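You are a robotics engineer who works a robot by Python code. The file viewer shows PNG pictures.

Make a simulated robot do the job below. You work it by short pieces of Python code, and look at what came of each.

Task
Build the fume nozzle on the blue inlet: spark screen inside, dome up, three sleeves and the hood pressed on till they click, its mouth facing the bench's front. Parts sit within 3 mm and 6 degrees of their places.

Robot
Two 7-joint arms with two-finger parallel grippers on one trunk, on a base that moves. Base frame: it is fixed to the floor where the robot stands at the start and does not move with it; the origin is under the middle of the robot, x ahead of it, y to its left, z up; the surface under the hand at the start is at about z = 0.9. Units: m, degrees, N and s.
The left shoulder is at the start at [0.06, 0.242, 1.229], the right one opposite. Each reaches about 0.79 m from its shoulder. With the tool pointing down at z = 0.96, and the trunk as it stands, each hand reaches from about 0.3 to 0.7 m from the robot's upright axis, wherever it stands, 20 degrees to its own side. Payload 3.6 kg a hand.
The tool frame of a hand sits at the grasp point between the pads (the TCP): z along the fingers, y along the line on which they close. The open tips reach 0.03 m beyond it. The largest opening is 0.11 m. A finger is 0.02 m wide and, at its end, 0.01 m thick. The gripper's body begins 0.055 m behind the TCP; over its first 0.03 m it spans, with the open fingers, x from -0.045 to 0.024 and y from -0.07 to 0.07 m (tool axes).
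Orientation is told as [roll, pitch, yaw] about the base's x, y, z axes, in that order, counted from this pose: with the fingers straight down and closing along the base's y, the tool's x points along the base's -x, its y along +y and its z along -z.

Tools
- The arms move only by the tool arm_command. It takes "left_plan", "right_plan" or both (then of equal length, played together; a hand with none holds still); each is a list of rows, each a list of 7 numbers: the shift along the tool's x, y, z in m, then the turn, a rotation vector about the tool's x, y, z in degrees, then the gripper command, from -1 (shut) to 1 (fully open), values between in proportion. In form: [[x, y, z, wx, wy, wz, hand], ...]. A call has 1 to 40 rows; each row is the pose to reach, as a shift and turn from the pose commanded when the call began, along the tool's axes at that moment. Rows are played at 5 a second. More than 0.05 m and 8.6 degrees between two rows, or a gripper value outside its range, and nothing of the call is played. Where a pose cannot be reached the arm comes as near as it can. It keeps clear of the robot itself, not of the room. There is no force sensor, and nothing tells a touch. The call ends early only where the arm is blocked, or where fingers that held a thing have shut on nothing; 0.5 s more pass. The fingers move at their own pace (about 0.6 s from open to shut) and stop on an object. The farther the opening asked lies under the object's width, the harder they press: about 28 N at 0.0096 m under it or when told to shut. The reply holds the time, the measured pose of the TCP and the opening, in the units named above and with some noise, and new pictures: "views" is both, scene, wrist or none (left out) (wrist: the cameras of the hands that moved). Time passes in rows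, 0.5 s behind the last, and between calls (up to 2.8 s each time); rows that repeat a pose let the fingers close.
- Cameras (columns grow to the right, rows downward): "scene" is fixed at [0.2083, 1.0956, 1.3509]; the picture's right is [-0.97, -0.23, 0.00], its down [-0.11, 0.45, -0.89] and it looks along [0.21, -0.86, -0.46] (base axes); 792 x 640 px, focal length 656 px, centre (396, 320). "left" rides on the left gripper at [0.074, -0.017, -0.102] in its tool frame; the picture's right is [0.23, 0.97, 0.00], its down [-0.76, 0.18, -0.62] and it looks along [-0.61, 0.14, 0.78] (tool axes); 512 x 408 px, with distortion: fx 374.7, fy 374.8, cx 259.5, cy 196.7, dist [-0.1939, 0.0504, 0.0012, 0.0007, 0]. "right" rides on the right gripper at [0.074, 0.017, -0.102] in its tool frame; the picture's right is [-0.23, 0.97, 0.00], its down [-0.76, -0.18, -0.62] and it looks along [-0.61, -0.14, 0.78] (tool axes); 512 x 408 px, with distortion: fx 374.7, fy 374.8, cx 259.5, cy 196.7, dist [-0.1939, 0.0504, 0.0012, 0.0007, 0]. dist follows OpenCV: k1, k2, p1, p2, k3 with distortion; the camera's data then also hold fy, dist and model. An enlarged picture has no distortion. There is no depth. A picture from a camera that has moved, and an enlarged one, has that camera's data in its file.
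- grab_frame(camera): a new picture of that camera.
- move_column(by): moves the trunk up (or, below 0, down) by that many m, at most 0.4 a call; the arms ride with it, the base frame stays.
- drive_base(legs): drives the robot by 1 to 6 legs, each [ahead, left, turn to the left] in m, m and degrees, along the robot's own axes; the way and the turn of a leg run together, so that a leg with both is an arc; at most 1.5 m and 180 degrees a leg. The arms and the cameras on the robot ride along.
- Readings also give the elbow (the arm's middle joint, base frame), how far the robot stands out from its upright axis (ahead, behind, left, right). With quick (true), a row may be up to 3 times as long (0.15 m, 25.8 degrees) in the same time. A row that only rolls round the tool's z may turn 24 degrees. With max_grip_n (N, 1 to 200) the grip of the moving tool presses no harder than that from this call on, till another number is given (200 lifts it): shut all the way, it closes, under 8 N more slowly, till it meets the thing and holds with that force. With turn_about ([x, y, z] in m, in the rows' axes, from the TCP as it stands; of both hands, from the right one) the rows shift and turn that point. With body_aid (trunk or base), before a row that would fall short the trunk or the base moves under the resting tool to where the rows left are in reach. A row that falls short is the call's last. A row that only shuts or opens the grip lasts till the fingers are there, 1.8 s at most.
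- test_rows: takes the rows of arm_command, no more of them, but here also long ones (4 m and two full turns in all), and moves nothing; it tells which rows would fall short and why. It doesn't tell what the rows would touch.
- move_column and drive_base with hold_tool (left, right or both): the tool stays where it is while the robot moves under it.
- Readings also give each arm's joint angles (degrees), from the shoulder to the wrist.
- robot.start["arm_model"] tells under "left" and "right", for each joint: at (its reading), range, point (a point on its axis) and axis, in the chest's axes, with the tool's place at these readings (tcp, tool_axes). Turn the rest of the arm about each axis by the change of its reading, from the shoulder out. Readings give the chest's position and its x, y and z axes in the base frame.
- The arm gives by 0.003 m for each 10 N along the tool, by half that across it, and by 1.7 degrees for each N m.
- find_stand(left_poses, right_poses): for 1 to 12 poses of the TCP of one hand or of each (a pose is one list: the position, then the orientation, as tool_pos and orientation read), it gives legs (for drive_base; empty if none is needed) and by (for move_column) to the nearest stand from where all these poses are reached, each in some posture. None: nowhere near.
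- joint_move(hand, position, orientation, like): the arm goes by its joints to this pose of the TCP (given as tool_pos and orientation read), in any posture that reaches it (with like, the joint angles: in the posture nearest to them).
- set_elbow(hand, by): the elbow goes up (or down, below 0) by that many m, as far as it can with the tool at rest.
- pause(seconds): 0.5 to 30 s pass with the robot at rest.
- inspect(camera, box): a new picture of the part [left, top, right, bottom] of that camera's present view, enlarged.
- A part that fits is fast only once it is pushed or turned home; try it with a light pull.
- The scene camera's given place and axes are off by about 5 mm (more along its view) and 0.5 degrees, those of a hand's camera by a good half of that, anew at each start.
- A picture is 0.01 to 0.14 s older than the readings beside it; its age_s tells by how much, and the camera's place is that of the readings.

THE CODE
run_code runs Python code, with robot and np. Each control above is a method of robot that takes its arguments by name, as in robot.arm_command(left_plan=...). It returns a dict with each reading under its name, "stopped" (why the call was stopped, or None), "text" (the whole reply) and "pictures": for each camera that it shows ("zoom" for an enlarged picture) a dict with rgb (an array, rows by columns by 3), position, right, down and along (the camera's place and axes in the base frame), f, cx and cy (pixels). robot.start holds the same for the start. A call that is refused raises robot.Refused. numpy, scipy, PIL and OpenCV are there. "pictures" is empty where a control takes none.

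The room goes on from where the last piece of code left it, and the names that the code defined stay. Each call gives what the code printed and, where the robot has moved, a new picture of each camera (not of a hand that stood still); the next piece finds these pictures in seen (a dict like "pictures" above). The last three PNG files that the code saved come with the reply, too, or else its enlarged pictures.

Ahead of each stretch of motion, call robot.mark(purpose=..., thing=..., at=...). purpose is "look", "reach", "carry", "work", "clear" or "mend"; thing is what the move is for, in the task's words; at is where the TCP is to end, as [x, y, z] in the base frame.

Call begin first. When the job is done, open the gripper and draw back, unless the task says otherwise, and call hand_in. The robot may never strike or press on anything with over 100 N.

Request:
begin()

```text
The code runs in /workdir/runs/start0.
t: 0.0
left_tool_pos: [0.3135, 0.3187, 1.1596]
left_orientation: [-0.1, 0.0, 0.1]
left_finger_gap: 0.1102
left_joint angles: [100.3, 77.0, -66.6, 133.5, 163.9, -139.6, 113.8]
left_elbow: [0.1559, 0.5386, 1.2496]
right_tool_pos: [0.4823, -0.423, 1.1266]
right_orientation: [0.0, -0.1, -0.1]
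right_finger_gap: 0.1101
right_joint angles: [103.5, 65.5, -83.7, 89.7, -133.2, 128.7, 158.6]
right_elbow: [0.2133, -0.5188, 1.2494]
trunk travel left (down, up): [-0.345, 0.418]
robot x, y, heading: [0.0007, -0.0008, -0.1]
stands out: [0.534, 0.27, 0.608, 0.577]
chest position: [0.0403, 0.0004, 1.2306]
chest axes: [[0.9938, 0.0, -0.1108], [0.0, 1.0, 0.0], [0.1108, 0.0, 0.9938]]
at 0 s; pictures: scene, right, left
```

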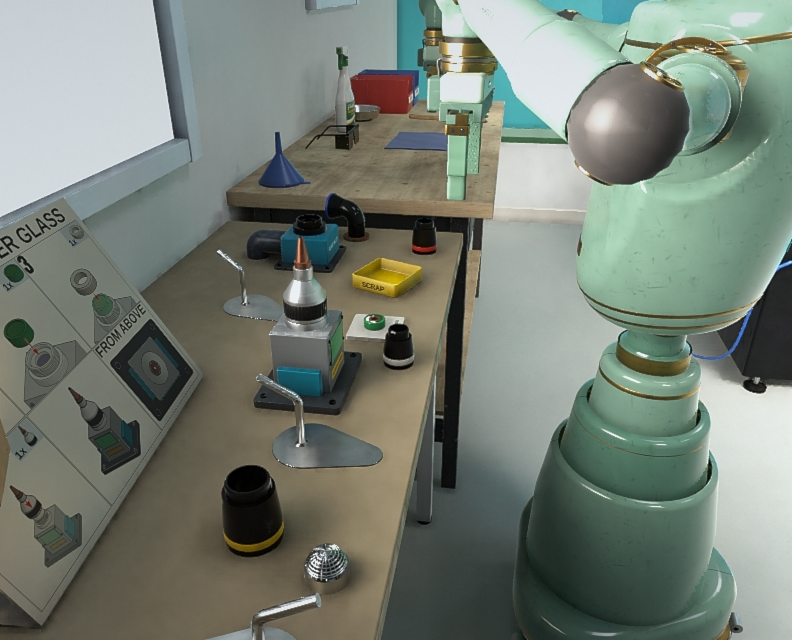

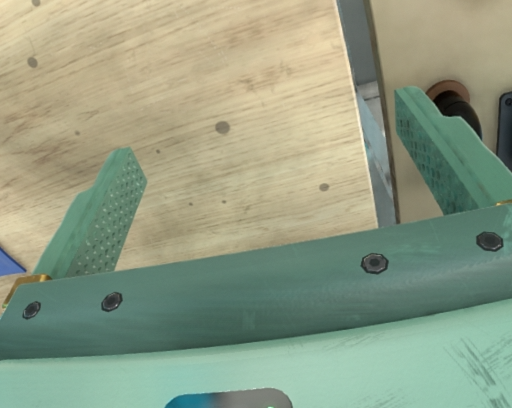

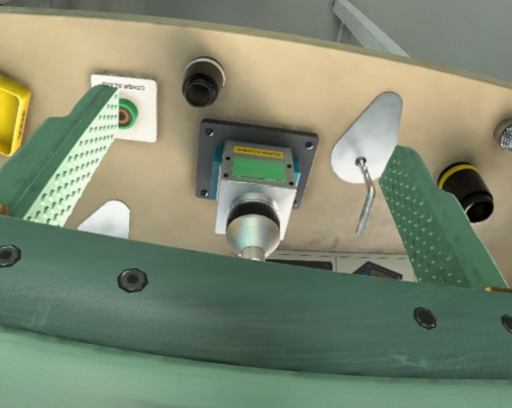

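```python
from PIL import Image
import cv2
print(robot.start.keys())
print(robot.start['arm_model'])
for k,v in robot.start['pictures'].items():
    print(k,{a:b for a,b in v.items() if a!='rgb'})
r=robot.inspect(camera='scene',box=[230,170,450,310])
print({a:b for a,b in r['pictures']['zoom'].items() if a!='rgb'}, r['pictures']['zoom']['rgb'].shape)
r=robot.inspect(camera='scene',box=[200,440,380,620])
r=robot.inspect(camera='scene',box=[0,190,230,630])
```

```text
dict_keys(['stopped', 'text', 't', 'left_tool_pos', 'left_orientation', 'left_finger_gap', 'left_joint angles', 'left_elbow', 'right_tool_pos', 'right_orientation', 'right_finger_gap', 'right_joint angles', 'right_elbow', 'trunk travel left (down, up)', 'robot x, y, heading', 'stands out', 'chest position', 'chest axes', 'pictures', 'arm_model'])
{'left': {'at': [100.33, 77.0, -66.63, 133.53, 163.86, -139.62, 113.82], 'range': [[-66.0, 170.0], [-23.0, 147.0], [-147.0, 147.0], [2.0, 144.0], [-164.0, 164.0], [-164.0, 164.0], [-172.0, 172.0]], 'point': [[0.0195, 0.1737, 0.0002], [0.0195, 0.2417, 0.0002], [0.0402, 0.3329, 0.004], [0.1121, 0.5397, 0.0289], [0.173, 0.4805, 0.075], [0.2579, 0.3198, 0.1478], [0.264, 0.3198, 0.0932]], 'axis': [[0.0, -1.0, 0.0], [-0.1797, 0.0, 0.9837], [-0.2212, -0.9744, -0.0404], [0.5451, -0.0892, -0.8336], [-0.4339, 0.8208, -0.3716], [-0.8431, 0.3489, 0.4091], [-0.1109, 0.0002, 0.9938]], 'slides': [False, False, False, False, False, False, False], 'tcp': [0.279, 0.3198, -0.041], 'tool_axes': [[-0.9938, -0.0011, -0.1109], [-0.0011, 1.0, -0.0003], [0.1109, -0.0002, -0.9938]]}, 'right': {'at': [103.48, 65.53, -83.71, 89.72, -133.23, 128.7, 158.62], 'range': [[-66.0, 170.0], [-23.0, 147.0], [-147.0, 147.0], [2.0, 144.0], [-164.0, 164.0], [-164.0, 164.0], [-172.0, 172.0]], 'point': [[0.0195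, -0.1737, 0.0002], [0.0195, -0.2417, 0.0002], [0.0571, -0.3269, 0.0093], [0.17, -0.5137, 0.0397], [0.2605, -0.5027, 0.0718], [0.4282, -0.423, 0.1341], [0.4344, -0.4229, 0.0795]], 'axis': [[0.0, -1.0, 0.0], [0.2335, 0.0, -0.9724], [0.4027, -0.9102, 0.0967], [-0.3291, -0.0454, 0.9432], [0.856, 0.4073, 0.3183], [0.3719, 0.8061, -0.4602], [0.1136, 0.0008, -0.9935]], 'slides': [False, False, False, False, False, False, False], 'tcp': [0.4498, -0.4228, -0.0546], 'tool_axes': [[-0.9935, 0.002, -0.1136], [0.0019, 1.0, 0.001], [0.1136, 0.0008, -0.9935]]}}
scene {'position': array([0.2083, 1.0956, 1.3509]), 'right': array([-0.9728, -0.2318,  0.    ]), 'down': array([-0.1061,  0.4451, -0.8892]), 'along': array([ 0.2062, -0.865 , -0.4575]), 'f': 655.8, 'cx': 396.0, 'cy': 320.0, 'age_s': 0.081}
right {'position': array([ 0.4085, -0.4051,  1.2288]), 'right': array([0.2282, 0.9736, 0.0025]), 'down': array([ 0.7593, -0.1796,  0.6256]), 'along': array([ 0.6095, -0.1409, -0.7801]), 'f': 374.7, 'cx': 259.5, 'cy': 196.7, 'fy': 374.8, 'dist': array([-0.1939,  0.0504,  0.0012,  0.0007,  0.    ]), 'model': 'radial', 'age_s': 0.015}
left {'position': array([0.2396, 0.3018, 1.2614]), 'right': array([-2.275e-01,  9.738e-01,  7.000e-04]), 'down': array([0.7622, 0.1776, 0.6226]), 'along': array([ 0.6061,  0.1421, -0.7826]), 'f': 374.7, 'cx': 259.5, 'cy': 196.7, 'fy': 374.8, 'dist': array([-0.1939,  0.0504,  0.0012,  0.0007,  0.    ]), 'model': 'radial', 'age_s': 0.045}
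{'position': array([0.2083, 1.0956, 1.3509]), 'right': array([-0.9728, -0.2318,  0.    ]), 'down': array([-0.1061,  0.4451, -0.8892]), 'along': array([ 0.2062, -0.865 , -0.4575]), 'f': 2360.7, 'cx': 597.6, 'cy': 608.0, 'age_s': 0.081} (640, 792, 3)
at 0 s; pictures: 002_zoom.png, 003_zoom.png, 004_zoom.png
```

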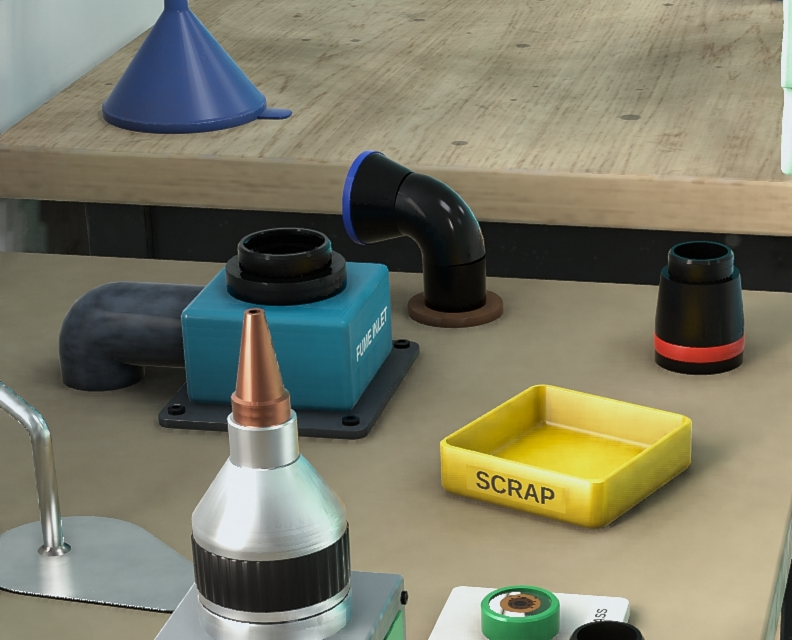

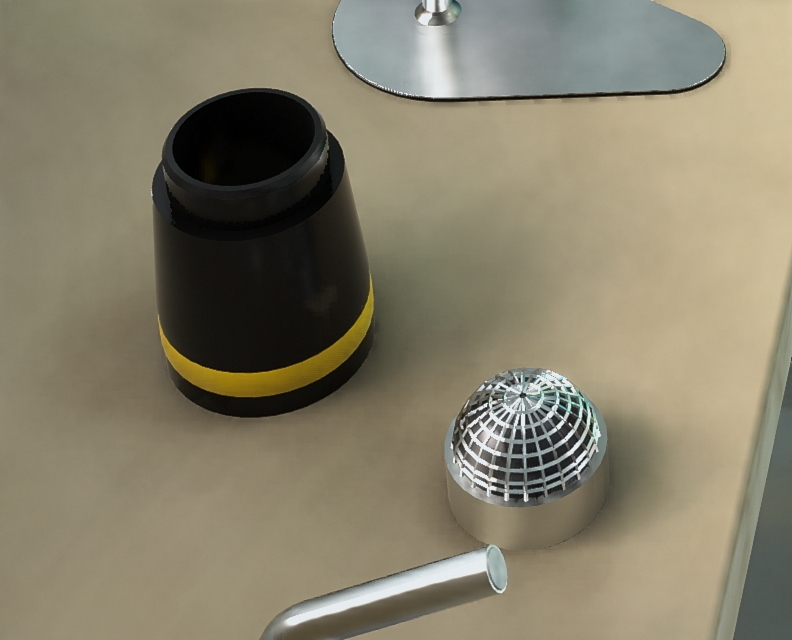

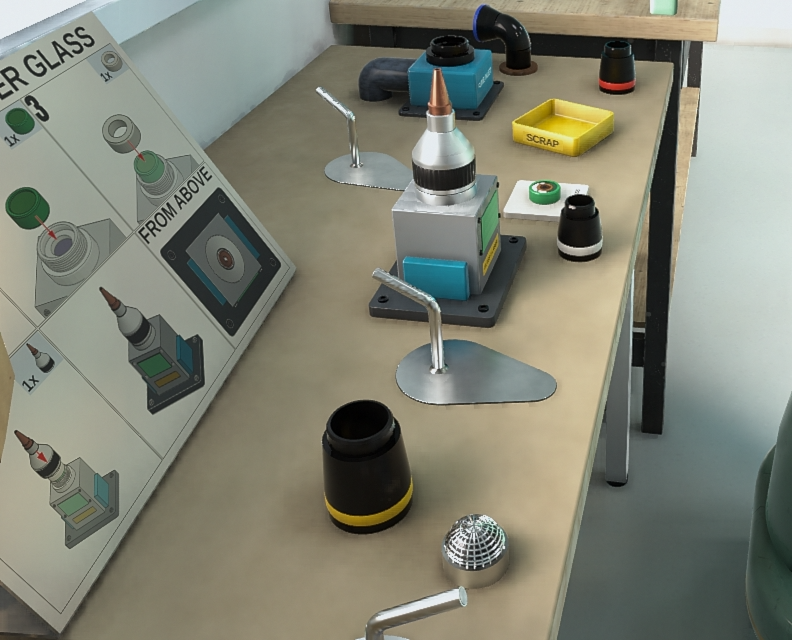

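```python
def cam(p): return {a:b for a,b in p.items() if a!='rgb'}
def ray(p,u,v):
    if 'dist' in p and p.get('dist') is not None:
        K=np.array([[p['f'],0,p['cx']],[0,p.get('fy',p['f']),p['cy']],[0,0,1]])
        x,y=cv2.undistortPointsIter(np.array([[[u,v]]],float),K,np.array(p['dist']),None,None,(3,100,1e-9))[0,0]
    else:
        x=(u-p['cx'])/p['f'];y=(v-p['cy'])/p['f']
    d=p['along']+x*p['right']+y*p['down']
    return np.array(p['position']),d/np.linalg.norm(d)
def onz(p,u,v,z):
    o,d=ray(p,u,v); return o+d*(z-o[2])/d[2]
def proj(p,P):
    P=np.atleast_2d(P)-p['position']
    c=np.stack([P@p['right'],P@p['down'],P@p['along']],1)
    if 'dist' in p and p.get('dist') is not None:
        K=np.array([[p['f'],0,p['cx']],[0,p.get('fy',p['f']),p['cy']],[0,0,1]])
        return cv2.projectPoints(c,np.zeros(3),np.zeros(3),K,np.array(p['dist']))[0][:,0]
    return np.stack([p['cx']+p['f']*c[:,0]/c[:,2],p['cy']+p['f']*c[:,1]/c[:,2]],1)
def tri(obs):
    A=np.zeros((3,3));b=np.zeros(3)
    for p,u,v in obs:
        o,d=ray(p,u,v);M=np.eye(3)-np.outer(d,d);A+=M;b+=M@o
    X=np.linalg.solve(A,b)
    return X,[np.linalg.norm(np.cross(X-ray(p,u,v)[0],ray(p,u,v)[1])) for p,u,v in obs]
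Z={}
def zoom(name,camera,box):
    r=robot.inspect(camera=camera,box=box); Z[name]=r['pictures']['zoom']; return Z[name]
S0=robot.start['pictures']
zoom('s_inlet','scene',[265,185,375,275])
zoom('s_red','scene',[370,190,480,280])
zoom('s_white','scene',[340,300,450,390])
for k in Z: print(k,cam(Z[k]))
```

```text
s_inlet {'position': array([0.2083, 1.0956, 1.3509]), 'right': array([-0.9728, -0.2318,  0.    ]), 'down': array([-0.1061,  0.4451, -0.8892]), 'along': array([ 0.2062, -0.865 , -0.4575]), 'f': 4663.2, 'cx': 936.4, 'cy': 960.0, 'age_s': 0.081}
s_red {'position': array([0.2083, 1.0956, 1.3509]), 'right': array([-0.9728, -0.2318,  0.    ]), 'down': array([-0.1061,  0.4451, -0.8892]), 'along': array([ 0.2062, -0.865 , -0.4575]), 'f': 4663.2, 'cx': 189.8, 'cy': 924.4, 'age_s': 0.081}
s_white {'position': array([0.2083, 1.0956, 1.3509]), 'right': array([-0.9728, -0.2318,  0.    ]), 'down': array([-0.1061,  0.4451, -0.8892]), 'along': array([ 0.2062, -0.865 , -0.4575]), 'f': 4663.2, 'cx': 403.1, 'cy': 142.2, 'age_s': 0.081}
at 0 s; pictures: 005_zoom.png, 006_zoom.png, 007_zoom.png
```

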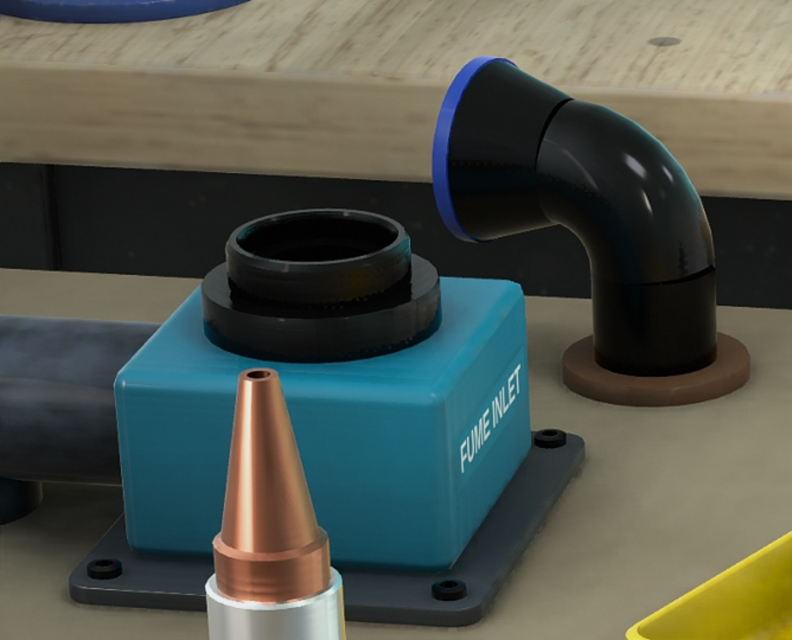

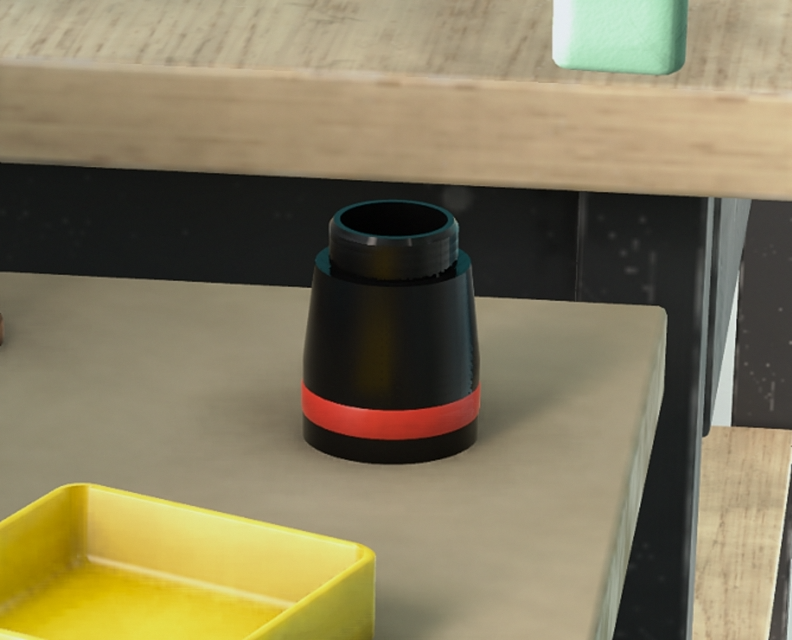

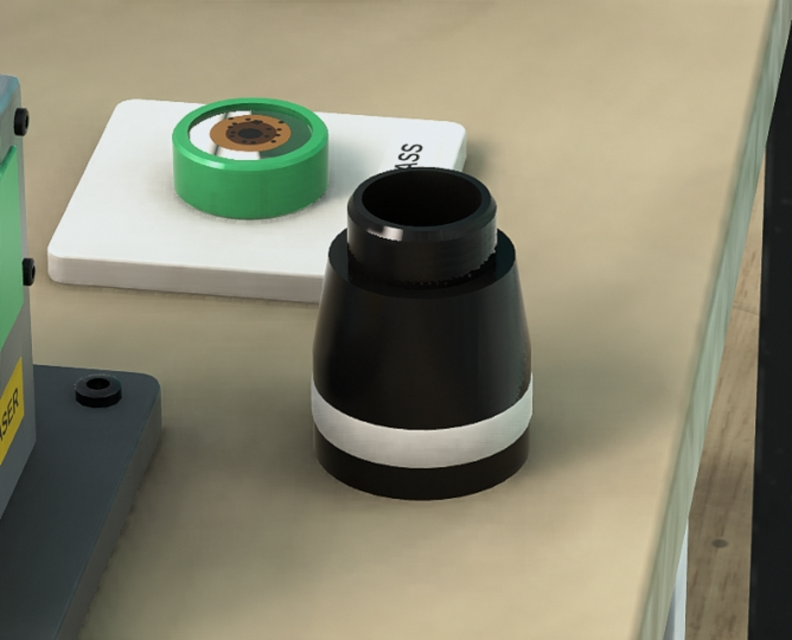

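```python
zoom('l_white','left',[150,40,260,128])
zoom('l_yel','left',[380,105,512,235])
zoom('r_hood','right',[390,60,512,180])
for k in Z: print(k,cam(Z[k]),Z[k]['rgb'].shape)
```

```text
s_inlet {'position': array([0.2083, 1.0956, 1.3509]), 'right': array([-0.9728, -0.2318,  0.    ]), 'down': array([-0.1061,  0.4451, -0.8892]), 'along': array([ 0.2062, -0.865 , -0.4575]), 'f': 4663.2, 'cx': 936.4, 'cy': 960.0, 'age_s': 0.081} (640, 792, 3)
s_red {'position': array([0.2083, 1.0956, 1.3509]), 'right': array([-0.9728, -0.2318,  0.    ]), 'down': array([-0.1061,  0.4451, -0.8892]), 'along': array([ 0.2062, -0.865 , -0.4575]), 'f': 4663.2, 'cx': 189.8, 'cy': 924.4, 'age_s': 0.081} (640, 792, 3)
s_white {'position': array([0.2083, 1.0956, 1.3509]), 'right': array([-0.9728, -0.2318,  0.    ]), 'down': array([-0.1061,  0.4451, -0.8892]), 'along': array([ 0.2062, -0.865 , -0.4575]), 'f': 4663.2, 'cx': 403.1, 'cy': 142.2, 'age_s': 0.081} (640, 792, 3)
l_white {'position': array([0.2396, 0.3018, 1.2614]), 'right': array([-2.275e-01,  9.738e-01,  7.000e-04]), 'down': array([0.7622, 0.1776, 0.6226]), 'along': array([ 0.6061,  0.1421, -0.7826]), 'f': 1590.5, 'cx': 500.5, 'cy': 703.3, 'age_s': 0.045} (410, 512, 3)
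l_yel {'position': array([0.2396, 0.3018, 1.2614]), 'right': array([-2.275e-01,  9.738e-01,  7.000e-04]), 'down': array([0.7622, 0.1776, 0.6226]), 'along': array([ 0.6061,  0.1421, -0.7826]), 'f': 1062.8, 'cx': -317.6, 'cy': 290.8, 'age_s': 0.045} (410, 512, 3)
r_hood {'position': array([ 0.4085, -0.4051,  1.2288]), 'right': array([0.2282, 0.9736, 0.0025]), 'down': array([ 0.7593, -0.1796,  0.6256]), 'along': array([ 0.6095, -0.1409, -0.7801]), 'f': 1111.8, 'cx': -366.5, 'cy': 460.5, 'age_s': 0.015} (410, 512, 3)
at 0 s; pictures: 008_zoom.png, 009_zoom.png, 010_zoom.png
```

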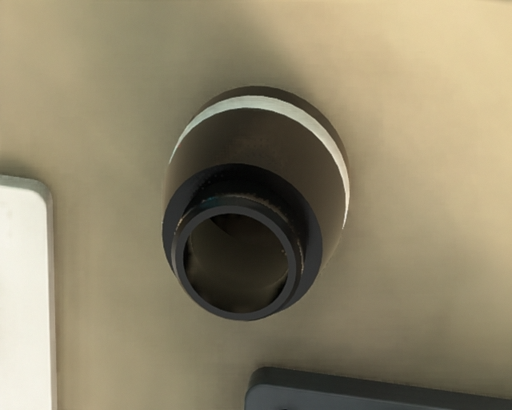

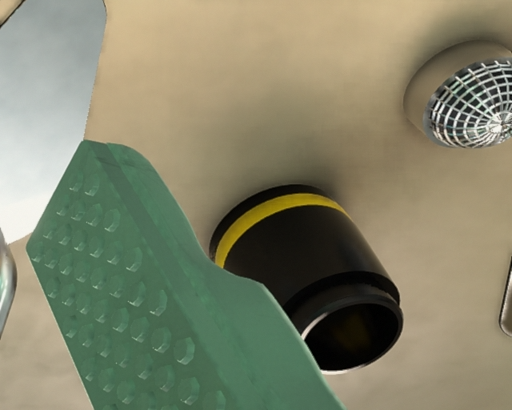

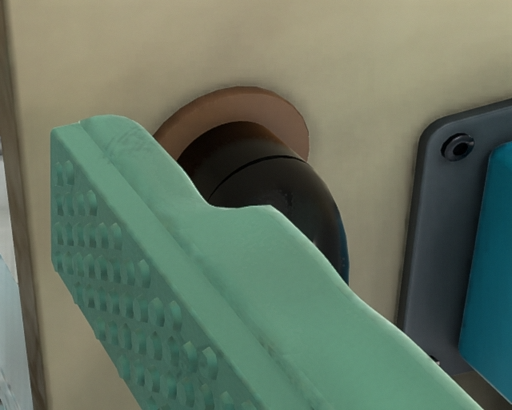

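```python
zoom('s_yel','scene',[200,440,380,620])
print('white top',tri([(Z['s_white'],422,198),(Z['l_white'],235,263)]))
print('apex',tri([(Z['s_yel'],522,396),(Z['l_yel'],499,124)]))
print('yel top',tri([(Z['s_yel'],245,138),(Z['l_yel'],350,339)]))
print('screw',tri([(Z['s_inlet'],550,433),(Z['r_hood'],460,147)]))
for z in (0.9,0.88):
  print(z)
  for n,p,u,v in [('edge far',Z['s_red'],664,308),('edge near',S0['scene'],374,638),('white front',Z['s_white'],420,500),('red front',Z['s_red'],390,464),('yel front',Z['s_yel'],260,417),('disc',Z['s_inlet'],655,406),('e1',S0['left'],30,11),('e2',S0['left'],300,42),('e3',S0['left'],500,84)]:
    print(n,onz(p,u,v,z))
```

```text
white top (array([0.40034728, 0.27586898, 0.90527963]), [np.float64(0.0006692763216511995), np.float64(0.0006692763216511859)])
apex (array([0.37553553, 0.67728617, 0.87845273]), [np.float64(0.0002532997651305062), np.float64(0.0002532997651304763)])
yel top (array([0.46421381, 0.64557035, 0.92120998]), [np.float64(8.764361832405949e-06), np.float64(8.764361832373011e-06)])
screw (array([ 0.62801667, -0.15685422,  0.85316385]), [np.float64(0.0024298885682398513), np.float64(0.002429888568239524)])
0.9
edge far [ 0.36918428 -0.16096874  0.9       ]
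edge near [0.30337662 0.7701676  0.9       ]
white front [0.37514553 0.38228626 0.9       ]
red front [ 0.42162311 -0.0250939   0.9       ]
yel front [0.42921996 0.71778806 0.9       ]
disc [ 0.56391945 -0.06271178  0.9       ]
e1 [0.34523713 0.09750811 0.9       ]
e2 [0.32696443 0.36209288 0.9       ]
e3 [0.3082839  0.58528127 0.9       ]
0.88
edge far [ 0.37632042 -0.21670476  0.88      ]
edge near [0.30759381 0.75573281 0.88      ]
white front [0.38254609 0.35064671 0.88      ]
red front [ 0.43108521 -0.0748031   0.88      ]
yel front [0.43901902 0.70102993 0.88      ]
disc [ 0.57969321 -0.11408954  0.88      ]
e1 [0.35108312 0.08620252 0.88      ]
e2 [0.33179921 0.36542951 0.88      ]
e3 [0.31208489 0.60096922 0.88      ]
at 0 s; pictures: 011_zoom.png
```

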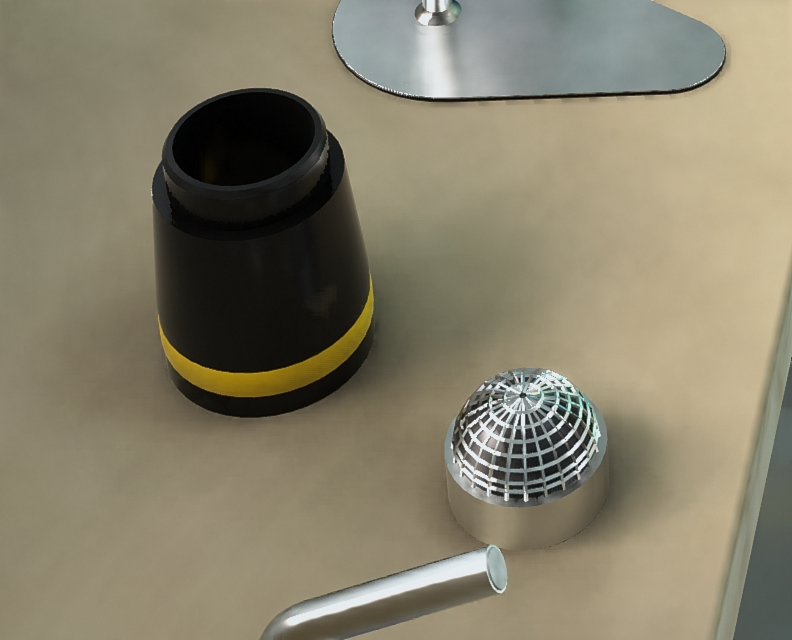

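```python
from scipy.optimize import least_squares
TH=np.linspace(0,2*np.pi,721)
def circ(x,y,z,r): return np.stack([x+r*np.cos(TH),y+r*np.sin(TH),np.full_like(TH,z)],1)
def pdist(p,x,y,z,r,pts):
    q=proj(p,circ(x,y,z,r)).astype(np.float32)
    return [cv2.pointPolygonTest(q.reshape(-1,1,2),(float(u),float(v)),True) for u,v in pts]
def fitc(obs,init,fixed={}):
    # obs: list of (pic, circlename, pts); init: dict x,y, name_z, name_r
    keys=[k for k in init if k not in fixed]
    def f(v):
        d=dict(init);d.update(zip(keys,v));d.update(fixed)
        return np.concatenate([pdist(p,d['x'],d['y'],d[n+'_z'],d[n+'_r'],pts) for p,n,pts in obs])
    s=least_squares(f,[init[k] for k in keys],diff_step=None,jac=lambda v:np.stack([(f(v+1e-4*e)-f(v-1e-4*e))/2e-4 for e in np.eye(len(v))],1))
    d=dict(zip(keys,np.round(s.x,4).tolist()));d.update(fixed)
    return d,float(np.sqrt(np.mean(s.fun**2)))
def overlay(p,circles,fn,sc=1,pts=None):
    im=np.ascontiguousarray(p['rgb']).copy()
    im=(255*(im/255.)**0.7).astype(np.uint8)
    if sc!=1: im=cv2.resize(im,None,fx=sc,fy=sc,interpolation=cv2.INTER_CUBIC)
    for c in circles:
        q=(proj(p,circ(*c) if len(c)==4 else c)+0.5)*sc-0.5
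        for a in q[::8]: cv2.circle(im,(int(a[0]*16),int(a[1]*16)),10,(255,0,255),-1,cv2.LINE_AA,4)
    Image.fromarray(im).save(fn)
W,e=fitc([(Z['s_white'],'in',[(360,198),(422,170),(485,198),(422,226)]),
 (Z['l_white'],'in',[(183,262),(235,213),(288,264),(237,313)]),
 (Z['s_white'],'sh',[(328,255),(516,255),(422,294)]),
 (Z['l_white'],'sh',[(163,237),(243,163),(323,241)]),
 (Z['s_white'],'b',[(315,452),(420,500),(528,452),(360,491),(480,491)]),
 (Z['l_white'],'b',[(258,86),(210,100),(310,103)])],
 dict(x=0.4,y=0.276,in_z=0.905,in_r=0.013,sh_z=0.89,sh_r=0.02,b_z=0.845,b_r=0.023))
print(W,e)
Y,e=fitc([(Z['s_yel'],'in',[(173,150),(255,91),(316,128),(235,186)]),
 (Z['l_yel'],'in',[(303,342),(355,304),(398,328),(345,370)]),
 (Z['s_yel'],'sh',[(152,190),(345,160),(235,240)]),
 (Z['s_yel'],'b',[(250,417),(190,402),(320,400),(370,350)]),
 (Z['l_yel'],'b',[(290,184),(240,203),(211,245)])],
 dict(x=0.464,y=0.6456,in_z=0.921,in_r=0.018,sh_z=0.91,sh_r=0.025,b_z=0.845,b_r=0.03))
print(Y,e)
SC,e=fitc([(Z['s_yel'],'sh',[(445,447),(607,432),(525,507)]),
 (Z['l_yel'],'sh',[(422,115),(480,58)]),
 (Z['s_yel'],'b',[(525,550),(470,535),(585,527),(609,480)]),
 (Z['l_yel'],'b',[(404,100),(430,58),(480,41)])],
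 dict(x=0.3755,y=0.6773,sh_z=0.86,sh_r=0.02,b_z=0.845,b_r=0.02))
print(SC,e)
def cs(d): return [(d['x'],d['y'],d[k],d[k[:-1]+'r']) for k in d if k.endswith('_z')]
overlay(Z['s_yel'],cs(Y)+cs(SC),'o1.png');overlay(Z['s_white'],cs(W),'o2.png');overlay(Z['l_yel'],cs(Y)+cs(SC),'o3.png',2)
```

```text
{'x': 0.4001, 'y': 0.2761, 'in_z': 0.9055, 'in_r': 0.0125, 'sh_z': 0.8934, 'sh_r': 0.0192, 'b_z': 0.8463, 'b_r': 0.022} 2.481174513769329
{'x': 0.4643, 'y': 0.6454, 'in_z': 0.9211, 'in_r': 0.0192, 'sh_z': 0.9087, 'sh_r': 0.0262, 'b_z': 0.8472, 'b_r': 0.0298} 0.7456629660624833
{'x': 0.3751, 'y': 0.6776, 'sh_z': 0.862, 'sh_r': 0.0215, 'b_z': 0.8463, 'b_r': 0.0213} 1.1221377704125048
at 0 s; pictures: o1.png, o2.png, o3.png
```

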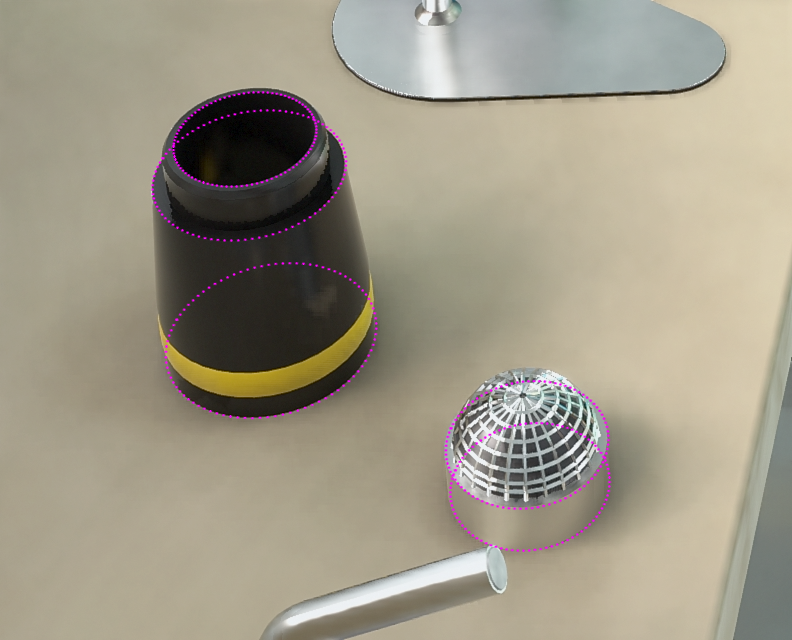

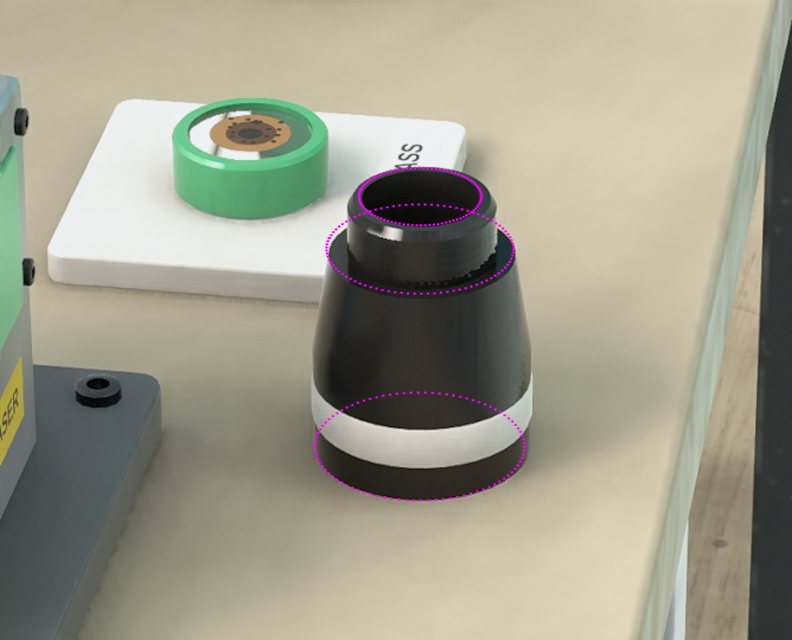

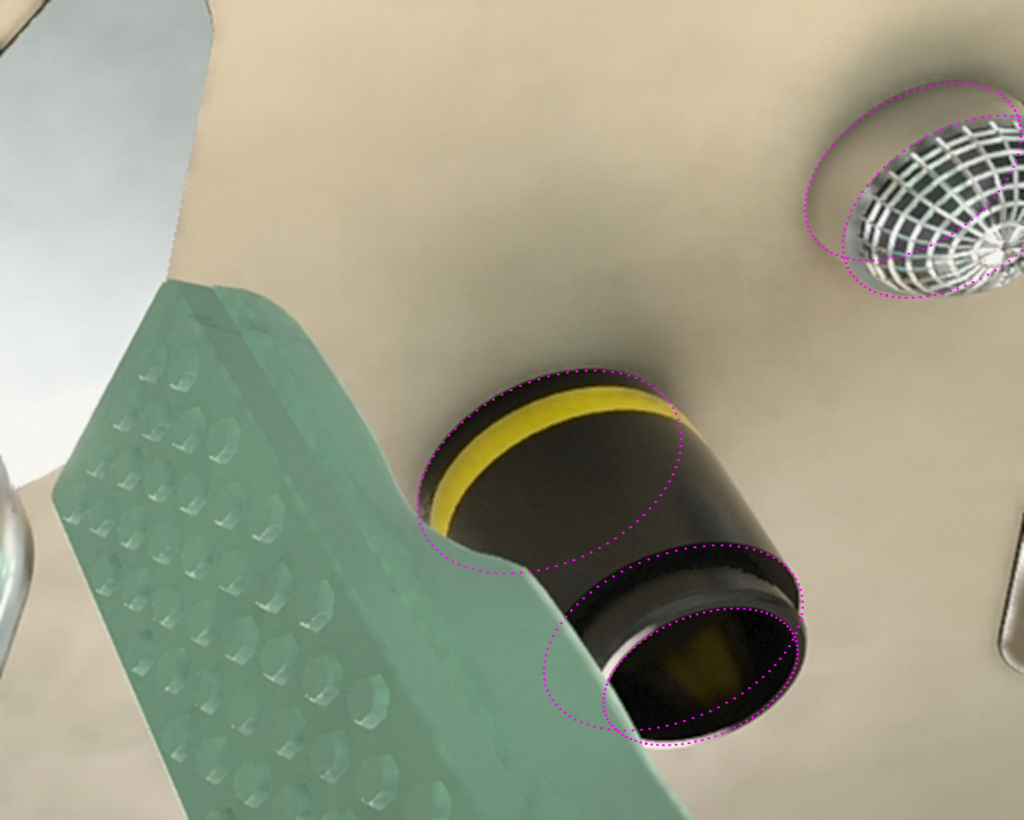

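```python
ZB=0.8465
RD,e=fitc([(Z['s_red'],'in',[(339,220),(395,202),(450,221),(393,237)]),
 (Z['s_red'],'sh',[(314,260),(472,263),(393,287)]),
 (Z['s_red'],'b',[(303,430),(390,464),(477,432),(340,458),(440,459)])],
 dict(x=0.45,y=-0.18,in_z=0.91,in_r=0.016,sh_z=0.9,sh_r=0.022,b_z=ZB,b_r=0.026),dict(b_z=ZB))
print(RD,e)
for n,p,u,v in [('edge far',Z['s_red'],664,308),('edge mid',Z['s_white'],770,0),('edge mid',Z['s_white'],637,638),('edge near',Z['s_yel'],712,638),('e1',S0['left'],30,11),('e2',S0['left'],300,42),('e3',S0['left'],500,84),('side',Z['s_red'],0,273),('side',Z['s_inlet'],0,268),
  ('plate',Z['s_inlet'],70,603),('plate',Z['s_inlet'],478,626),('plate',Z['s_inlet'],586,450)]:
    print(n,onz(p,u,v,ZB))
for u,v in [(104,565),(449,586),(550,433)]: print('screw',onz(Z['s_inlet'],u,v,0.8535))
D,e=fitc([(Z['s_inlet'],'t',[(562,359),(656,392),(750,362),(720,335),(590,337),(600,385),(710,387)]),
  (Z['s_inlet'],'b',[(563,375),(656,406),(749,378)])],dict(x=0.6,y=-0.23,t_z=0.85,t_r=0.028,b_z=ZB,b_r=0.028),dict(b_z=ZB))
print(D,e)
zoom('s_in2','scene',[280,205,340,245])
zoom('s_hood','scene',[315,185,385,247])
for k in ['s_in2','s_hood']:
    Image.fromarray((255*(Z[k]['rgb']/255.)**0.5).astype(np.uint8)).save(k+'.png')
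```

```text
{'x': 0.4518, 'y': -0.1831, 'in_z': 0.9125, 'in_r': 0.0161, 'sh_z': 0.9, 'sh_r': 0.0231, 'b_r': 0.0259, 'b_z': 0.8465} 0.26494814403177536
edge far [ 0.38827346 -0.31006261  0.8465    ]
edge mid [0.36405035 0.04456017 0.8465    ]
edge mid [0.34181425 0.33786622 0.8465    ]
edge near [0.31528437 0.71260513 0.8465    ]
e1 [0.36087516 0.06726567 0.8465    ]
e2 [0.33989746 0.37101836 0.8465    ]
e3 [0.31845155 0.62724654 0.8465    ]
side [ 0.60271709 -0.29331433  0.8465    ]
side [ 0.85484599 -0.27484672  0.8465    ]
plate [ 0.72000333 -0.01313675  0.8465    ]
plate [ 0.60461934 -0.02395355  0.8465    ]
plate [ 0.61560148 -0.15928725  0.8465    ]
screw [ 0.71436317 -0.02539962  0.8535    ]
screw [ 0.6158024  -0.03328237  0.8535    ]
screw [ 0.62459816 -0.15287583  0.8535    ]
{'x': 0.6136, 'y': -0.2282, 't_z': 0.8511, 't_r': 0.0295, 'b_r': 0.0293, 'b_z': 0.8465} 0.7746203149979126
at 0 s; pictures: s_in2.png, s_hood.png
```

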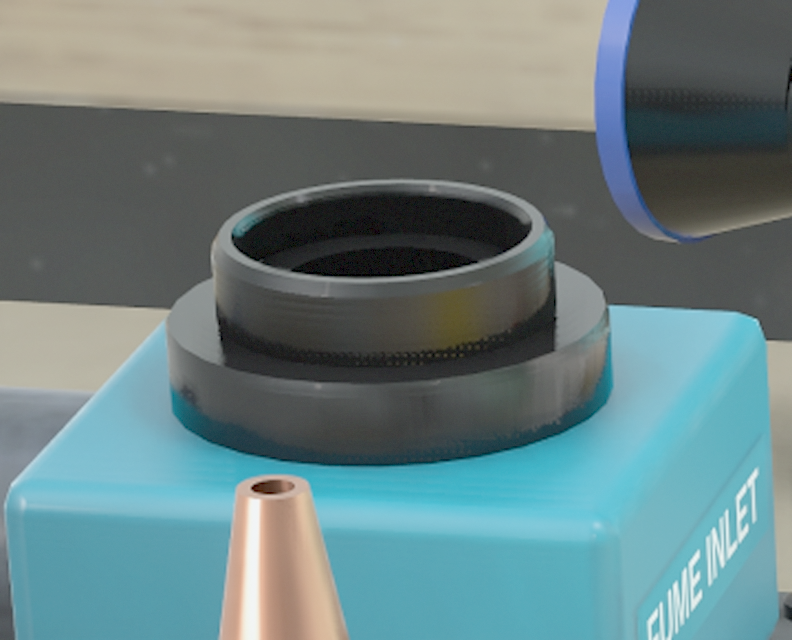

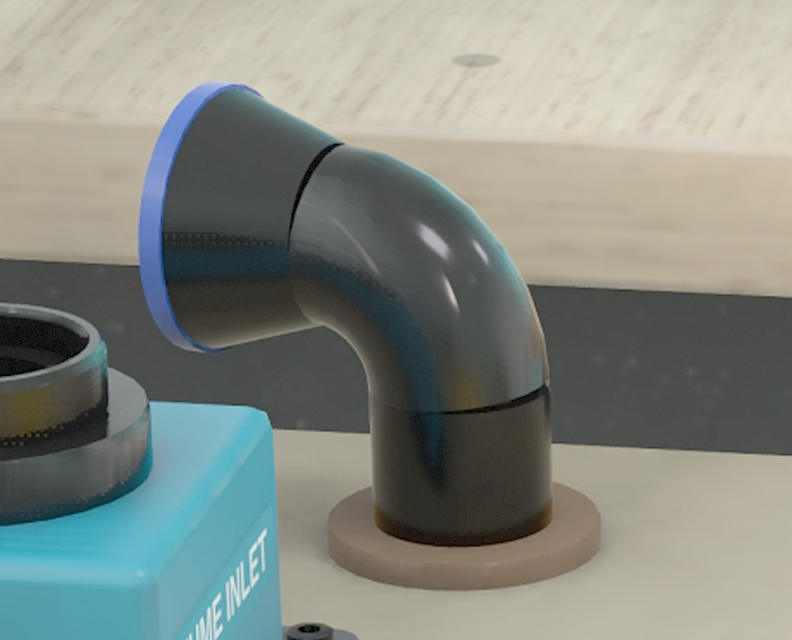

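```python
p=Z['s_in2']
IN,e=fitc([(p,'in',[(232,238),(385,193),(532,234),(380,278),(290,272),(480,267),(300,202),(470,202)]),
 (p,'sh',[(166,322),(610,312),(385,381),(250,371),(520,365)]),
 (p,'b',[(172,408),(385,465),(612,398),(260,453),(520,449)]),
 (p,'sp',[(211,255),(555,246),(385,298)]),
 (p,'lg',[(385,232),(300,243),(470,241)])],
 dict(x=0.6695,y=-0.089,in_z=0.93,in_r=0.0225,sh_z=0.918,sh_r=0.033,b_z=0.905,b_r=0.033,sp_z=0.928,sp_r=0.026,lg_z=0.92,lg_r=0.0225),dict(y=-0.089,lg_r=0.023))
print(IN,e)
# hood mouth ring
p=Z['s_hood']
HB,e=fitc([(p,'b',[(374,518),(463,546),(552,518),(410,540),(515,540)])],dict(x=0.6136,y=-0.228,b_z=0.8511,b_r=0.019),dict(b_z=0.8511));print(HB,e)
def ring(x,y,a,t,d,h,r):
    n=np.array([np.cos(a)*np.cos(t),np.sin(a)*np.cos(t),np.sin(t)]);e1=np.array([-np.sin(a),np.cos(a),0]);e2=np.cross(n,e1)
    c=np.array([x+d*np.cos(a),y+d*np.sin(a),h])
    return c+r*(np.outer(np.cos(TH),e1)+np.outer(np.sin(TH),e2))
pts=[(215,82),(190,91),(165,122),(148,168),(139,230),(142,285),(155,325),(175,347),(192,351)]
def f(v):
    q=proj(p,ring(HB['x'],HB['y'],*v)).astype(np.float32)
    return np.array([cv2.pointPolygonTest(q.reshape(-1,1,2),(float(u),float(w)),True) for u,w in pts])
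for a0 in (-0.1,0.3,0.7):
    s=least_squares(f,[a0,0.1,0.05,0.91,0.028],jac=lambda v:np.stack([(f(v+1e-4*e)-f(v-1e-4*e))/2e-4 for e in np.eye(len(v))],1))
    print(np.degrees(s.x[:2]),s.x[2:],np.abs(s.fun).max())
L=[[0.375,0.678,0.885,0,0,0],[0.464,0.645,0.89,0,0,0],[0.40,0.276,0.88,0,0,0],[0.67,-0.089,0.96,0,0,-30],[0.67,-0.089,1.1,0,0,-30]]
R=[[0.452,-0.183,0.885,0,0,0],[0.614,-0.228,0.89,0,0,0],[0.67,-0.089,1.02,0,0,0],[0.67,-0.089,1.15,0,0,180]]
print(robot.find_stand(left_poses=L,right_poses=R)['text'])
print(robot.find_stand(left_poses=L)['text'])
print(robot.find_stand(right_poses=R)['text'])
print(robot.find_stand(left_poses=L[2:],right_poses=R)['text'])
zoom('s_base','scene',[380,280,792,640]);
```

```text
{'x': 0.6693, 'in_z': 0.931, 'in_r': 0.0221, 'sh_z': 0.9195, 'sh_r': 0.0337, 'b_z': 0.9066, 'b_r': 0.0338, 'sp_z': 0.93, 'sp_r': 0.0262, 'lg_z': 0.9238, 'y': -0.089, 'lg_r': 0.023} 2.479575508974217
{'x': 0.6149, 'y': -0.2319, 'b_r': 0.0193, 'b_z': 0.8511} 0.44041959378695317
[-9.20231312  0.11949167] [0.0605398  0.9101854  0.02867616] 0.37886201561232546
[-9.20262921  0.11893324] [0.0605398  0.91018522 0.02867617] 0.3784380058825419
[43.20634492 15.77865218] [0.05873433 0.92665574 0.02760886] 0.3791366466689717
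legs: [[0.225, 0.075, 0.0], [0.0, 0.0, -15.0]]
by: 0.1
legs: [[0.225, 0.075, 0.0], [0.0, 0.0, -30.0]]
by: 0.1
legs: [[0.15, 0.075, 0.0]]
by: 0.0
legs: [[0.225, -0.075, 0.0]]
by: 0.1
at 0 s; pictures: scene, 018_zoom.png
```

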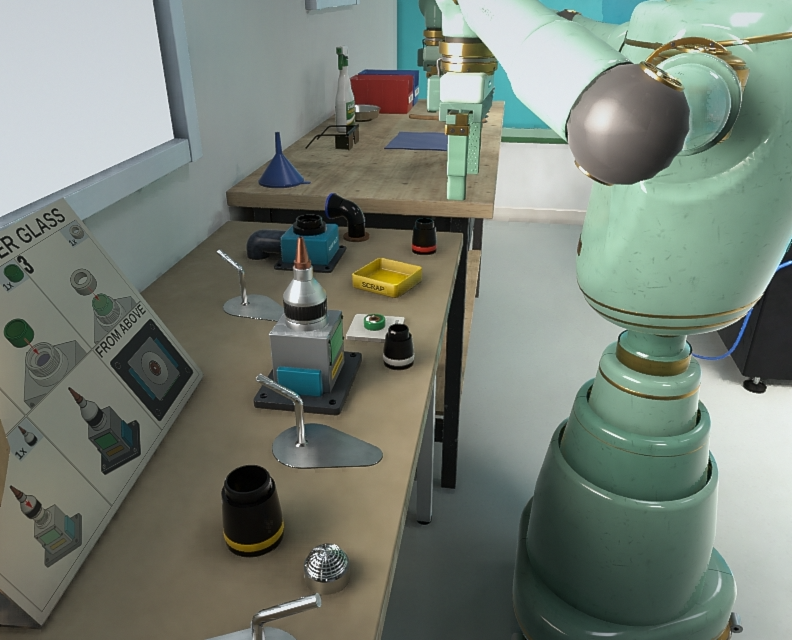

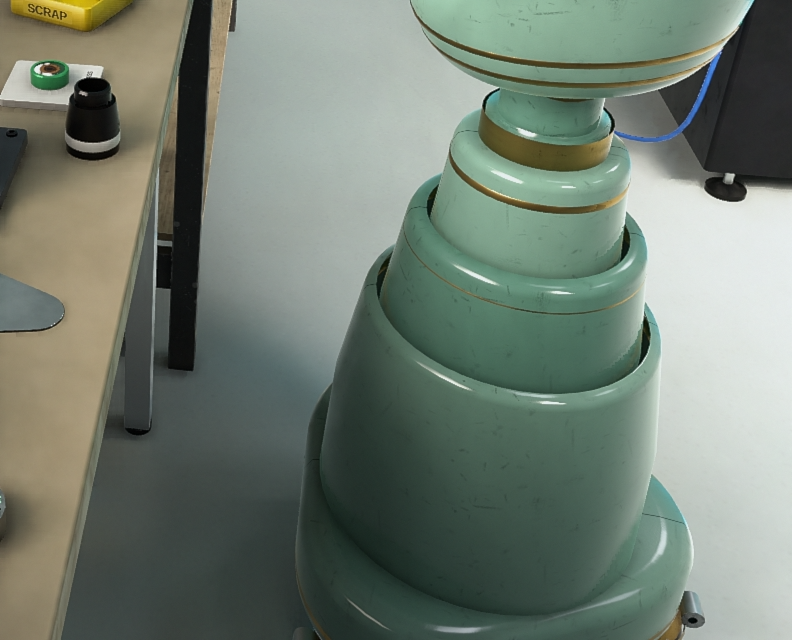

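```python
s=S0['scene'];l=S0['left']
def ony(p,u,v,y):
    o,d=ray(p,u,v); return o+d*(y-o[1])/d[1]
print('chest front',ony(s,579,280,0),ony(s,583,215,0),'waist',ony(s,598,370,0),ony(s,565,410,0),ony(s,537,470,0),ony(s,515,560,0))
print('leg',onz(s,425,520,0),onz(s,448,487,0))
print('rod1 tip',tri([(s,260,377),(l,358,232)]),'rod1 foot',tri([(s,301,444),(l,360,162)]))
print('laser plate',[onz(l,u,v,0.856).round(3) for u,v in [(209,132),(309,144),(203,193)]])
c=(onz(l,309,144,0.856)+onz(l,203,193,0.856))/2;print(c,'laser tip',ony(s,301,238,c[1]))
f2=onz(s,245,304,0.85);print('rod2',f2,ony(s,219,251,f2[1]))
print('rod3',onz(s,258,652,0.85),ony(s,318,601,0.78),tri([(Z['s_yel'],497,568),(Z['s_yel'],497,569)])[1])
print('poster',onz(s,203,376,ZB),onz(s,42,622,ZB),ony(s,64,198,0.28))
print('table2',tri([(s,493,205),(s,493,206)])[1],[onz(S0['right'],u,v,0.9).round(3) for u,v in [(335,0),(376,225)]],ony(s,493,205,-0.33),ony(s,228,192,-0.3))
print('scrap',onz(s,392,297,ZB),onz(s,352,287,ZB),onz(s,421,280,ZB))
```

```text
chest front [ 1.40987332e-01 -2.22044605e-16  8.89151225e-01] [0.14905378 0.         1.00645679] waist [0.0850392  0.         0.71318642] [0.13338863 0.         0.61572523] [0.1716136  0.         0.46032423] [0.19482748 0.         0.19825722]
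leg [ 0.45083564 -0.27537317  0.        ] [ 0.40985954 -0.42536239  0.        ]
rod1 tip (array([0.51830785, 0.49067237, 0.93528585]), [np.float64(0.0001130542589765356), np.float64(0.00011305425897650587)]) rod1 foot (array([0.47181932, 0.49404687, 0.84739377]), [np.float64(0.00026869424072045983), np.float64(0.00026869424072053095)])
laser plate [array([0.469, 0.292, 0.856]), array([0.457, 0.417, 0.856]), array([0.565, 0.298, 0.856])]
[0.51114573 0.35733392 0.856     ] laser tip [0.50823148 0.35733392 1.06267944]
rod2 [0.70572116 0.15026193 0.85      ] [0.74251028 0.15026193 0.94578785]
rod3 [0.4054202  0.76951219 0.85      ] [0.34320541 0.78       0.94170187] [np.float64(5.891262329676164e-13), np.float64(5.890952039097473e-13)]
poster [0.66542264 0.37812014 0.8465    ] [0.60534514 0.78439955 0.8465    ] [0.91386997 0.28       1.06404419]
table2 [np.float64(9.324848700939654e-14), np.float64(9.321140901348005e-14)] [array([ 0.476, -0.356,  0.9  ]), array([ 0.741, -0.336,  0.9  ])] [ 0.3263312  -0.33        0.91101099] [ 0.95280729 -0.3         0.90689336]
scrap [0.46369157 0.05536567 0.8465    ] [0.54656772 0.03017752 0.8465    ] [ 0.42792312 -0.03134641  0.8465    ]
at 0 s; pictures: none, as the robot has not moved
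```

```python
from scipy.spatial.transform import Rotation as Rot, Slerp
AM=robot.start['arm_model']
R0=np.diag([-1.,1,-1])
def RR(o): return Rot.from_euler('xyz',o,degrees=True).as_matrix()@R0
def OO(R): return Rot.from_matrix(R@R0).as_euler('xyz',degrees=True)
def fk(h,q):
    m=AM[h];R=np.eye(3);t=np.zeros(3);el=None
    for i in range(7):
        a=np.array(m['axis'][i]);a=a/np.linalg.norm(a);p=np.array(m['point'][i])
        if i==3: el=R@p+t
        Ri=Rot.from_rotvec(a*np.radians(q[i]-m['at'][i])).as_matrix()
        t=t+R@(p-Ri@p);R=R@Ri
    return R@np.array(m['tcp'])+t,R@np.array(m['tool_axes']).T,el
def ik(h,P,Rt,q0,cp,cR):
    rg=np.array(AM[h]['range']);Pl=cR.T@(np.array(P)-cp);Rl=cR.T@Rt
    q0=np.clip(q0,rg[:,0]+.1,rg[:,1]-.1)
    def f(q):
        p,R,el=fk(h,q)
        m=np.maximum(0,20-np.minimum(q-rg[:,0],rg[:,1]-q))
        return np.r_[(p-Pl)*1000,np.degrees(Rot.from_matrix(R@Rl.T).as_rotvec())*3,(q-q0)*0.005,m*0.02]
    s=least_squares(f,q0,bounds=(rg[:,0],rg[:,1]))
    return s.x,np.linalg.norm(s.fun[:6]),cR@fk(h,s.x)[2]+cp
cR=np.array(robot.start['chest axes']).T
cp=np.array(robot.start['chest position'])+[0.17,-0.06,0.06]
q=np.array(AM['left']['at'])
for P,y in [([0.42,0.5,1.1],15),([0.375,0.678,0.885],30),([0.48,0.4,1.15],10),([0.6,0.15,1.15],0),([0.67,-0.089,0.96],-15),([0.6,0.15,1.15],0),([0.464,0.645,0.89],30),([0.5,0.4,1.15],10),([0.4,0.276,1.1],0),([0.40,0.276,0.88],0),([0.55,0.1,1.1],0),([0.67,-0.089,1.08],-15)]:
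    q,e,el=ik('left',P,RR([0,0,y]),q,cp,cR);print(P,y,q.round(),round(e,2),el.round(2))
q=np.array(AM['right']['at'])
for P,y in [([0.5,-0.3,1.1],20),([0.452,-0.183,0.885],40),([0.67,-0.089,1.02],20),([0.615,-0.232,0.89],-9),([0.615,-0.232,1.1],40),([0.65,-0.15,1.15],110),([0.67,-0.089,1.13],184)]:
    q,e,el=ik('right',P,RR([0,0,y]),q,cp,cR);print(P,y,q.round(),round(e,2),el.round(2))
r=robot.grab_frame(camera='left');print(r.keys(),r['text'])
```

```text
[0.42, 0.5, 1.1] 15 [ 115.  114. -101.  115.  127. -122.   58.] 0.0 [0.13 0.48 1.25]
[0.375, 0.678, 0.885] 30 [  76.   89. -127.   55.  146.  -54.   -7.] 0.0 [0.25 0.49 1.26]
[0.48, 0.4, 1.15] 10 [  91.   99.  -75.  124.  138. -121.   77.] 0.0 [0.21 0.49 1.3 ]
[0.6, 0.15, 1.15] 0 [ 100.   49.  -85.  114.  136. -119.  106.] 0.0 [0.46 0.4  1.31]
[0.67, -0.089, 0.96] -15 [ 80.   1. -91.  66. 105. -98.  81.] 0.0 [0.53 0.16 1.2 ]
[0.6, 0.15, 1.15] 0 [ 107.   49.  -94.  114.  135. -111.  101.] 0.0 [0.45 0.4  1.33]
[0.464, 0.645, 0.89] 30 [  69.   82. -108.   55.  133.  -61.   11.] 0.0 [0.29 0.49 1.25]
[0.5, 0.4, 1.15] 10 [  87.   95.  -71.  120.  137. -121.   77.] 0.0 [0.23 0.5  1.3 ]
[0.4, 0.276, 1.1] 0 [ 134.   97. -126.  144.  137. -118.   89.] 31.88 [0.23 0.49 1.27]
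[0.4, 0.276, 0.88] 0 [  80.   79. -129.  133.   62.  -66.   88.] 0.0 [0.3  0.48 1.25]
[0.55, 0.1, 1.1] 0 [ 118.   41. -114.  125.  123.  -87.  105.] 0.0 [0.47 0.37 1.37]
[0.67, -0.089, 1.08] -15 [ 104.    2. -105.   73.  130.  -93.   82.] 0.0 [0.54 0.16 1.32]
[0.5, -0.3, 1.1] 20 [  57.   55.  -45.  138. -157.  149.  172.] 0.01 [ 0.39 -0.55  1.18]
[0.452, -0.183, 0.885] 40 [  40.   38.  -71.  120. -164.  112.  172.] 32.15 [ 0.38 -0.47  1.08]
[0.67, -0.089, 1.02] 20 [  71.    9.  -66.   78. -164.  129.  172.] 9.49 [ 0.52 -0.32  1.16]
[0.615, -0.232, 0.89] -9 [  42.   28.  -45.   84. -164.  121.  172.] 60.0 [ 0.42 -0.43  1.07]
[0.615, -0.232, 1.1] 40 [  78.   39.  -66.  110. -150.  134.  157.] 0.0 [ 0.48 -0.48  1.22]
[0.65, -0.15, 1.15] 110 [  94.   25.  -78.   95. -136.  127.   95.] 0.0 [ 0.53 -0.4   1.28]
[0.67, -0.089, 1.13] 184 [  98.   14.  -87.   82. -127.  115.   27.] 0.0 [ 0.54 -0.35  1.3 ]
dict_keys(['stopped', 'text', 'taken', 'pictures']) taken
at 0 s; pictures: none, as the robot has not moved
```

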